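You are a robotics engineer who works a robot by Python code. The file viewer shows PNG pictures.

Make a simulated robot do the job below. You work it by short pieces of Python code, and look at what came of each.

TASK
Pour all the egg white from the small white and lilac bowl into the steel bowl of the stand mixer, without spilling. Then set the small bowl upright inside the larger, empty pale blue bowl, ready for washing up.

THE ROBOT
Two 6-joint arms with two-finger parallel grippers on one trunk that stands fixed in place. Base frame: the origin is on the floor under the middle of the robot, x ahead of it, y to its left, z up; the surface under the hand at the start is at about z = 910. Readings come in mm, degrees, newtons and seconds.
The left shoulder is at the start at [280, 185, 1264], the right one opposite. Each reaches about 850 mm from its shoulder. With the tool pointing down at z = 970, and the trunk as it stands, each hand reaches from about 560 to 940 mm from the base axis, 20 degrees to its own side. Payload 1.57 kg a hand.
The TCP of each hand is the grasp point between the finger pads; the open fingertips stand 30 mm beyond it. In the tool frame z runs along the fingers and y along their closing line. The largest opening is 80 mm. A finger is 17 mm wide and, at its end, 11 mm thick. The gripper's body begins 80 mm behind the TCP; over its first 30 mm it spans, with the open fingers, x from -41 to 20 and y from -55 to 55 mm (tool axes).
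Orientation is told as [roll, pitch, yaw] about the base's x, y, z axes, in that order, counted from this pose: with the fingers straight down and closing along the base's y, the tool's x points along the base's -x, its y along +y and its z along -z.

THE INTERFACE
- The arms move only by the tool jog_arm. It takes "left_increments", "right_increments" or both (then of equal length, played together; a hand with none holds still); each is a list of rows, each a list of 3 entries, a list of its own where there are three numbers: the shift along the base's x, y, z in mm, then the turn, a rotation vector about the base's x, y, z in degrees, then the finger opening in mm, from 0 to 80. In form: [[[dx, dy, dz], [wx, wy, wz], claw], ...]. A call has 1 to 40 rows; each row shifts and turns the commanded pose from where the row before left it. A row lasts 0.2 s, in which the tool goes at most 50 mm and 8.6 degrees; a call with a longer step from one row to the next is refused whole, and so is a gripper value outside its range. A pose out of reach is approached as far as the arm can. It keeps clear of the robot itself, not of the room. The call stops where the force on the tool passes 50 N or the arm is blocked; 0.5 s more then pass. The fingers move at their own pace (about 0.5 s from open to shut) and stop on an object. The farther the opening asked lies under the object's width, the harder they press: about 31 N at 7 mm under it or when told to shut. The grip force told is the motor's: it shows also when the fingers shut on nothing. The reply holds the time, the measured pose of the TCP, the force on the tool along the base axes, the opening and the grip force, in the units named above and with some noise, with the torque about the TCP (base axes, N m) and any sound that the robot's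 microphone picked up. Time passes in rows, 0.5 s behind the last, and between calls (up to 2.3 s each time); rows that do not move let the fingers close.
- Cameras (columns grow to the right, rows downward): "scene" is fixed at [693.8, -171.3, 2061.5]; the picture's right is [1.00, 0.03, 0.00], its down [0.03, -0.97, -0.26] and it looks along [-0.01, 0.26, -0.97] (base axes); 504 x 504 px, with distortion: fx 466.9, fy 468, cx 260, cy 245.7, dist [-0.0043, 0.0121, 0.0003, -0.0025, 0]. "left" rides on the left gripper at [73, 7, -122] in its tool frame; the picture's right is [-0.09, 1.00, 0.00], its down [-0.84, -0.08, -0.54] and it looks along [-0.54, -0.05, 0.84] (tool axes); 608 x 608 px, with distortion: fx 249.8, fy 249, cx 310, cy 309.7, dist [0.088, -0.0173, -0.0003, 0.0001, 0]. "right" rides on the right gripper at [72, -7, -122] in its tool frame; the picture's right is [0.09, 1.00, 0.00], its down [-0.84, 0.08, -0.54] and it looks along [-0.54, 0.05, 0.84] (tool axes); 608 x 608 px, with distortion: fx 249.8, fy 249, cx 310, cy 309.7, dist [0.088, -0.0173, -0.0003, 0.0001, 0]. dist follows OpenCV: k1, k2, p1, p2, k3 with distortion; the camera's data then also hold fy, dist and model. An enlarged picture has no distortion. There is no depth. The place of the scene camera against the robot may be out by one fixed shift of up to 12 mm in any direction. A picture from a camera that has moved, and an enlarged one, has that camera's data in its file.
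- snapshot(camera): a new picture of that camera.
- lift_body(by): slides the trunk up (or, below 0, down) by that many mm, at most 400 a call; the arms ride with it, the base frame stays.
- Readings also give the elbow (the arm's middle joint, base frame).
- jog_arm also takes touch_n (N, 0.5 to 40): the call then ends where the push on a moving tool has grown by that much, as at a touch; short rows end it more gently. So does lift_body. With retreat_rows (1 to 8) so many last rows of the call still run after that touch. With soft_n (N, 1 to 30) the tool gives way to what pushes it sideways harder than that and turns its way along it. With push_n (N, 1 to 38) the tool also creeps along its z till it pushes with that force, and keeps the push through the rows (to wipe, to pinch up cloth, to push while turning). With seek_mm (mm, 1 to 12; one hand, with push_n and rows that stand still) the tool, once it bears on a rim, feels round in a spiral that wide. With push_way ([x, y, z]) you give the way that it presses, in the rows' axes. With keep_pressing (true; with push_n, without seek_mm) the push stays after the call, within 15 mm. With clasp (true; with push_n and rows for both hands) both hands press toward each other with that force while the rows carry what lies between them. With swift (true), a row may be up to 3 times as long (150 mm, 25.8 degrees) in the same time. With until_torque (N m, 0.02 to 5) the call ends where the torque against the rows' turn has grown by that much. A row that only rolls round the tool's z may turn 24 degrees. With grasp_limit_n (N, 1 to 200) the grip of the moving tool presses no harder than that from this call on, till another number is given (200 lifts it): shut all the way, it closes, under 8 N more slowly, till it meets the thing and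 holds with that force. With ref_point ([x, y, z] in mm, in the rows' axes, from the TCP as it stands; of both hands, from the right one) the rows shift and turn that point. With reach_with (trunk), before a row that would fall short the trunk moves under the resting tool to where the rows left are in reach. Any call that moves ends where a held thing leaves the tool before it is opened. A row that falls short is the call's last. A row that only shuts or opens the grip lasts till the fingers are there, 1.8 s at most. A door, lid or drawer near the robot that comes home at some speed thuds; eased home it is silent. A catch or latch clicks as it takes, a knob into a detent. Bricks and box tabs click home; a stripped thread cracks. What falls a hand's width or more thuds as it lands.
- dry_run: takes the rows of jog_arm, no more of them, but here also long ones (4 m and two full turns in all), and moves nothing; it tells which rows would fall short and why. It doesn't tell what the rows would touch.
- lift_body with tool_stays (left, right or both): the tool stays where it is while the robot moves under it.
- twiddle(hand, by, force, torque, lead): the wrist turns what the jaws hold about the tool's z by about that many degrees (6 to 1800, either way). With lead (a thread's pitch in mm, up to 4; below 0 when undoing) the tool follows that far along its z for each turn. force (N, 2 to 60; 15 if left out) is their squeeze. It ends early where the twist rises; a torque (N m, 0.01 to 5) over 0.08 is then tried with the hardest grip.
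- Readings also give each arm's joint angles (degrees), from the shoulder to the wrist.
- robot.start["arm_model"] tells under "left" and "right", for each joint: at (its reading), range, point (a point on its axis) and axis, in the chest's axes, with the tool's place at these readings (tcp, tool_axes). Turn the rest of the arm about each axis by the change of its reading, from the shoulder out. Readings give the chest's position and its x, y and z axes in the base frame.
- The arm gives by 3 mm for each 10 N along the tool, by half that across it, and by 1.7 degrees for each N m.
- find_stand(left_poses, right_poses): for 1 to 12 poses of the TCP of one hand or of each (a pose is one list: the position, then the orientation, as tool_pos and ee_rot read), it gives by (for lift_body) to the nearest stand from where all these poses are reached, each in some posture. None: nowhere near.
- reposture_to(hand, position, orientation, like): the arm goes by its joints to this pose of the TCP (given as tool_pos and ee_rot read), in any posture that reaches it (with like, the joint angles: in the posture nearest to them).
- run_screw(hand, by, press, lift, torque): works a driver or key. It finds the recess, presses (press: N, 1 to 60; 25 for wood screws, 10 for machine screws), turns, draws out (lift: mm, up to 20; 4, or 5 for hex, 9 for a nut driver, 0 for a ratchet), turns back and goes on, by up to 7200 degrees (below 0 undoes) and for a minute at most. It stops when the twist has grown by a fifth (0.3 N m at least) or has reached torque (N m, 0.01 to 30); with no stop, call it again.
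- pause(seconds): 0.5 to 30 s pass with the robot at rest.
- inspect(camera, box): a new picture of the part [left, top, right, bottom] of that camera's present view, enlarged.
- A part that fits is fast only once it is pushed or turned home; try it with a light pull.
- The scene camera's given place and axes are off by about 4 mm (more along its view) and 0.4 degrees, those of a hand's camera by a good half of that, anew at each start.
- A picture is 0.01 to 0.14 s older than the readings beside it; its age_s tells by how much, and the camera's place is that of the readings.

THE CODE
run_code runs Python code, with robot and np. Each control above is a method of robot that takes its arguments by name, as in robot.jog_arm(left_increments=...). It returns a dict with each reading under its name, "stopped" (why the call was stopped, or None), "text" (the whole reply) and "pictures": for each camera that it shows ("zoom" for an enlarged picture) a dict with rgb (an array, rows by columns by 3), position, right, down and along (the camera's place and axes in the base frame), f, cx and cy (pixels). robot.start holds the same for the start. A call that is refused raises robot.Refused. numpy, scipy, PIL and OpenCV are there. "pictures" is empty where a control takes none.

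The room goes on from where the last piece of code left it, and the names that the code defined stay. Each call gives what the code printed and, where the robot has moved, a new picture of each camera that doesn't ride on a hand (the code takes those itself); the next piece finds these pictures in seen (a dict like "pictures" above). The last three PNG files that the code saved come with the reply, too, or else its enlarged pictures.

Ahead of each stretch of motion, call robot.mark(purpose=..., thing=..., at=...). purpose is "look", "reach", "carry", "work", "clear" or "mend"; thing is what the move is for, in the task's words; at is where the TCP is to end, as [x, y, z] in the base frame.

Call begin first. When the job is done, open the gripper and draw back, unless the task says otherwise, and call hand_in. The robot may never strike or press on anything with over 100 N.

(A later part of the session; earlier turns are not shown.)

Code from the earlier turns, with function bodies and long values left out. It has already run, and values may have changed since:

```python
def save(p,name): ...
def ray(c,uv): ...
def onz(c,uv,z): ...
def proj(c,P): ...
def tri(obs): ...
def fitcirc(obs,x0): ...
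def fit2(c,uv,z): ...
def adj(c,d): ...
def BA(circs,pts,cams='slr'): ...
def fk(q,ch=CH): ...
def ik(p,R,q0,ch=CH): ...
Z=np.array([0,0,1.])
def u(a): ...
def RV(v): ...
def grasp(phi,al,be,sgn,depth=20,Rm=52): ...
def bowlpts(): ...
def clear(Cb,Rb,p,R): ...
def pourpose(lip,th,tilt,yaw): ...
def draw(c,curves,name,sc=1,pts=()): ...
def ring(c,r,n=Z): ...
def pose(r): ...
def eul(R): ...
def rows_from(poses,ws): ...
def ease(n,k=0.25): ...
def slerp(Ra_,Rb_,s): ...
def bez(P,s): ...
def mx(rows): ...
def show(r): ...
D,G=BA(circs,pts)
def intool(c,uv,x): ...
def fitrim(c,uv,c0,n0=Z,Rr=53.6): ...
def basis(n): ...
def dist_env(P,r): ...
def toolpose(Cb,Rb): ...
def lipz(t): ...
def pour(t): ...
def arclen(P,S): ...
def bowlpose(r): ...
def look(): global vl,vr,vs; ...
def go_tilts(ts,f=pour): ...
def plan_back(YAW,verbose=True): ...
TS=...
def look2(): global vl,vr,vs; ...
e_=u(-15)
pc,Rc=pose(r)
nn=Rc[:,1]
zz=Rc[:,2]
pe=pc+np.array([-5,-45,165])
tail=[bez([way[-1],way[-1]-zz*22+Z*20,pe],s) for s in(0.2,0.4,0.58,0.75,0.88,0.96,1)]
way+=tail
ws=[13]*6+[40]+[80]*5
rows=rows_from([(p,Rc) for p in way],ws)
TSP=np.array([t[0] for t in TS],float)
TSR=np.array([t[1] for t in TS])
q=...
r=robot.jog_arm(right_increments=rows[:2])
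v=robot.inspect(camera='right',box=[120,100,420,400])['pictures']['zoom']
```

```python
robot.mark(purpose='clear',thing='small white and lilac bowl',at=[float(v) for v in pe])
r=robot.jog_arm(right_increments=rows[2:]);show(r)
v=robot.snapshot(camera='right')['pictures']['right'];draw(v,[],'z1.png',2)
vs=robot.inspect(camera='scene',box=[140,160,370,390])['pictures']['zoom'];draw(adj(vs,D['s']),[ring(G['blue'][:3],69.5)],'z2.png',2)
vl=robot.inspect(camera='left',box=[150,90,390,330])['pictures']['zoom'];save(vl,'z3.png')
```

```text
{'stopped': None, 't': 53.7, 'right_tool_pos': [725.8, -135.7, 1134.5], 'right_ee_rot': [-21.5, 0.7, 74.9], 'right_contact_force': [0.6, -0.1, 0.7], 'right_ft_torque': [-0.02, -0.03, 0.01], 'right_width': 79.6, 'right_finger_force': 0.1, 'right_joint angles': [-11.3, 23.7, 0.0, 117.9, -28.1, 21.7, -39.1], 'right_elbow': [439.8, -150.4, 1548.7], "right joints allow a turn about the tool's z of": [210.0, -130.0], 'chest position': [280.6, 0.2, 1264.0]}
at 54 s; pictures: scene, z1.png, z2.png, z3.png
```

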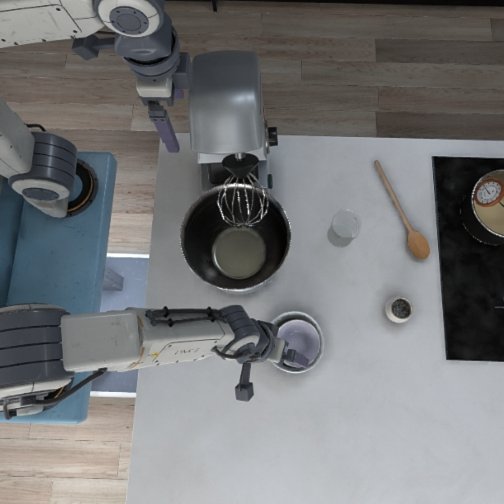

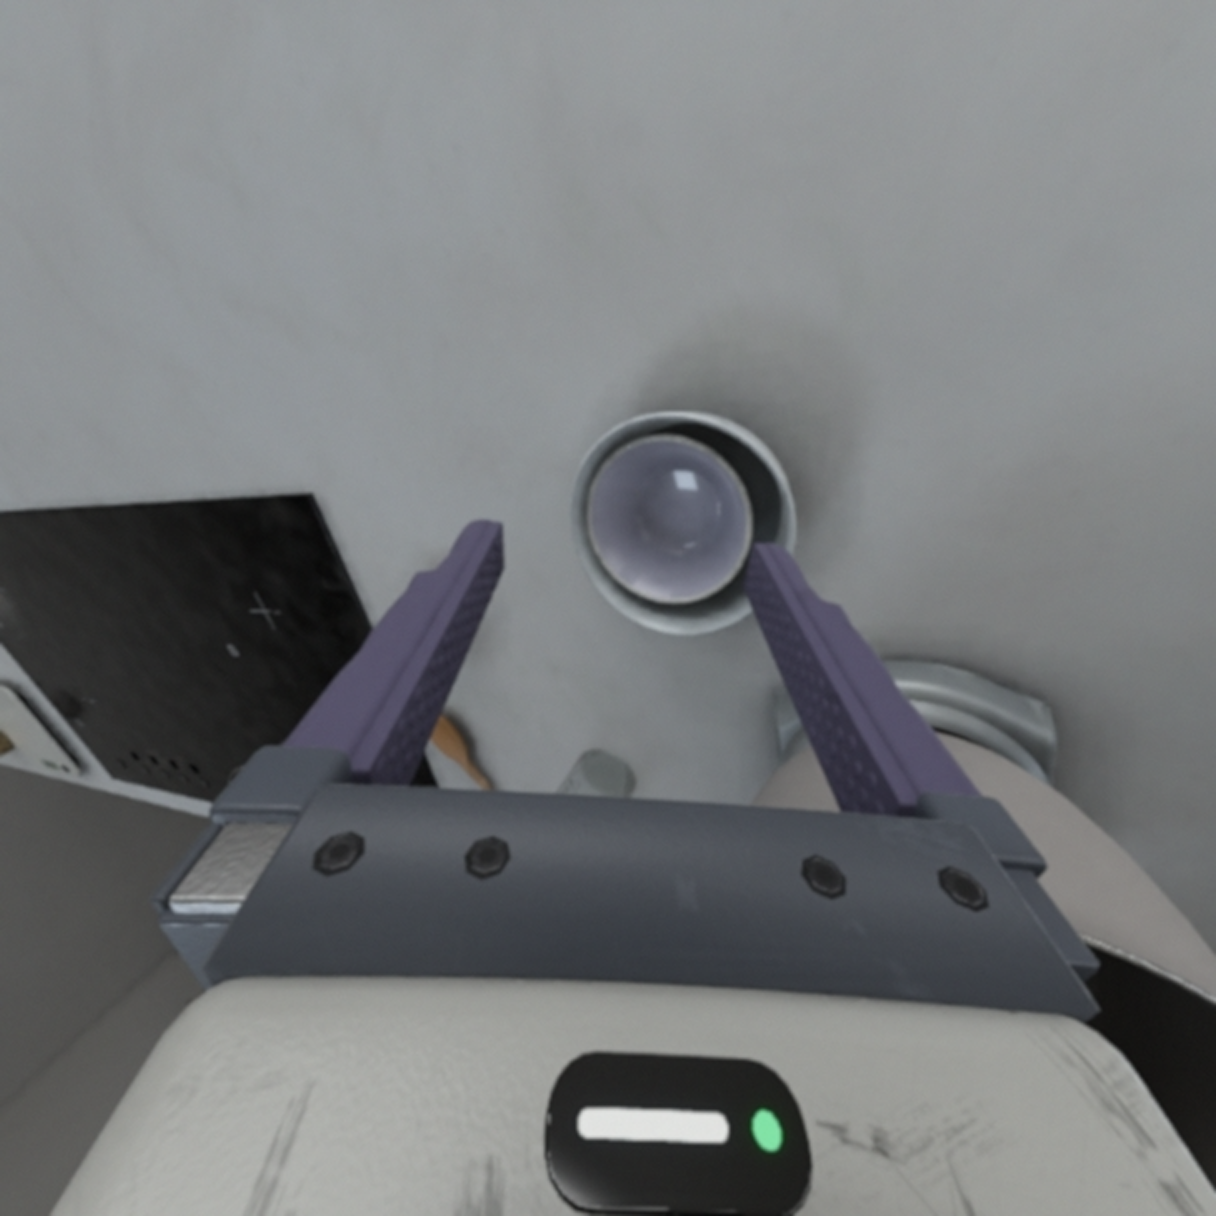

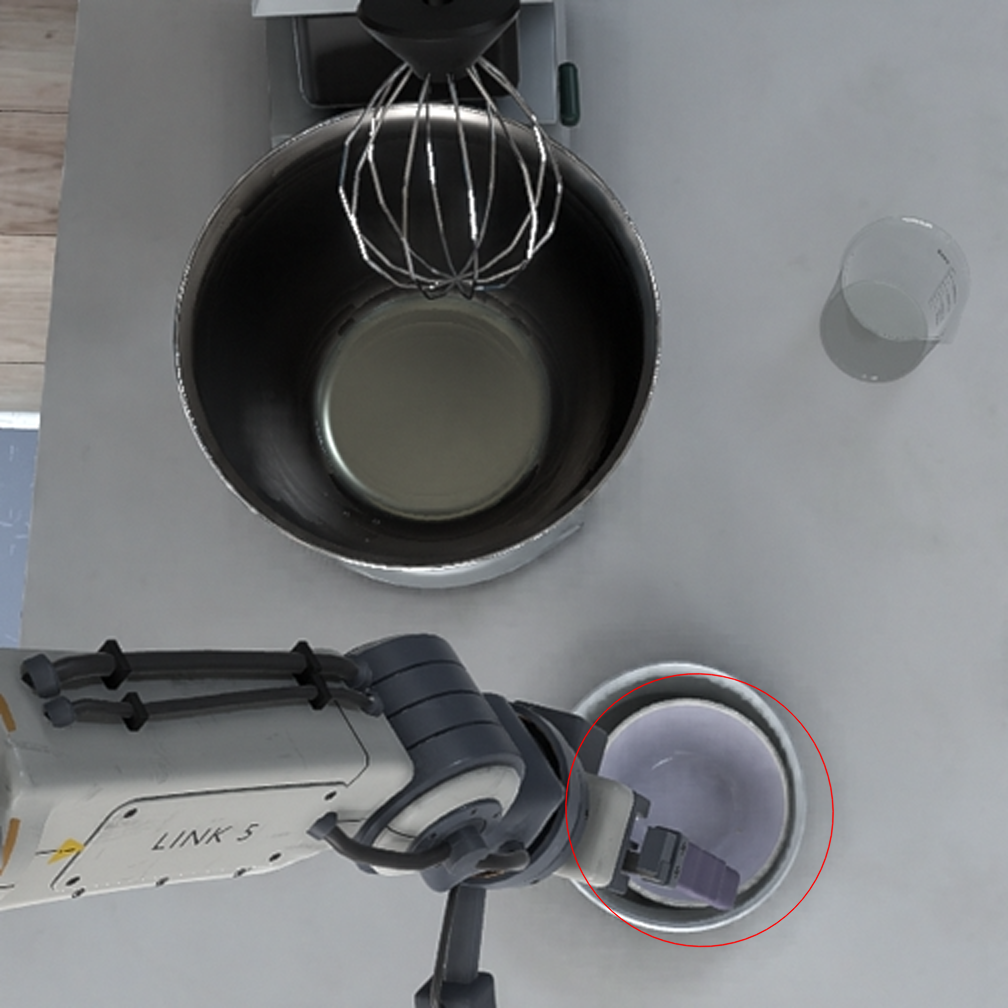

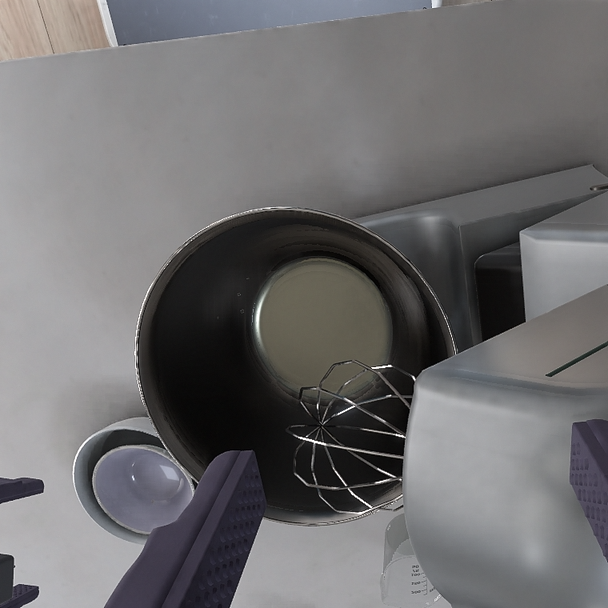

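```python
uvS=np.array([(586,512),(665,433),(753,522),(672,604),(609,456),(727,457),(730,580),(611,577)])/2-.25
uvB=np.array([(571,520),(680,410),(798,520),(686,636),(603,442),(763,443),(604,601)])/2-.25
print('small',fitrim(v,uvS,np.array([768,-102,960.]),Rr=53.5),fit2(v,uvS,960))
print('blue',fit2(v,uvB,970),'start',G['blue'])
vz=robot.inspect(camera='right',box=[270,190,415,335])['pictures']['zoom'];save(vz,'z1.png')
```

```text
small (array([ 768.27210966, -105.58128822,  960.93087507]), array([-0.03505846, -0.0705342 ,  0.99689309]), np.float64(0.21226665688379243)) (array([ 768.9, -104.6,   54.5]), np.float64(0.67))
blue (array([ 759.4, -100.6,   70.4]), np.float64(0.78)) start [ 774.43936501 -106.84406835  968.41768706   69.49724049]
at 54 s; pictures: z1.png
```

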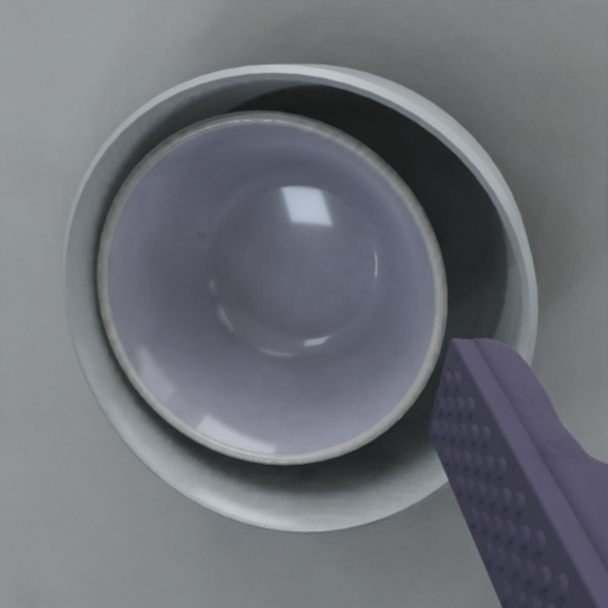

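Request:
hand_in()

```text
Handed in.
```

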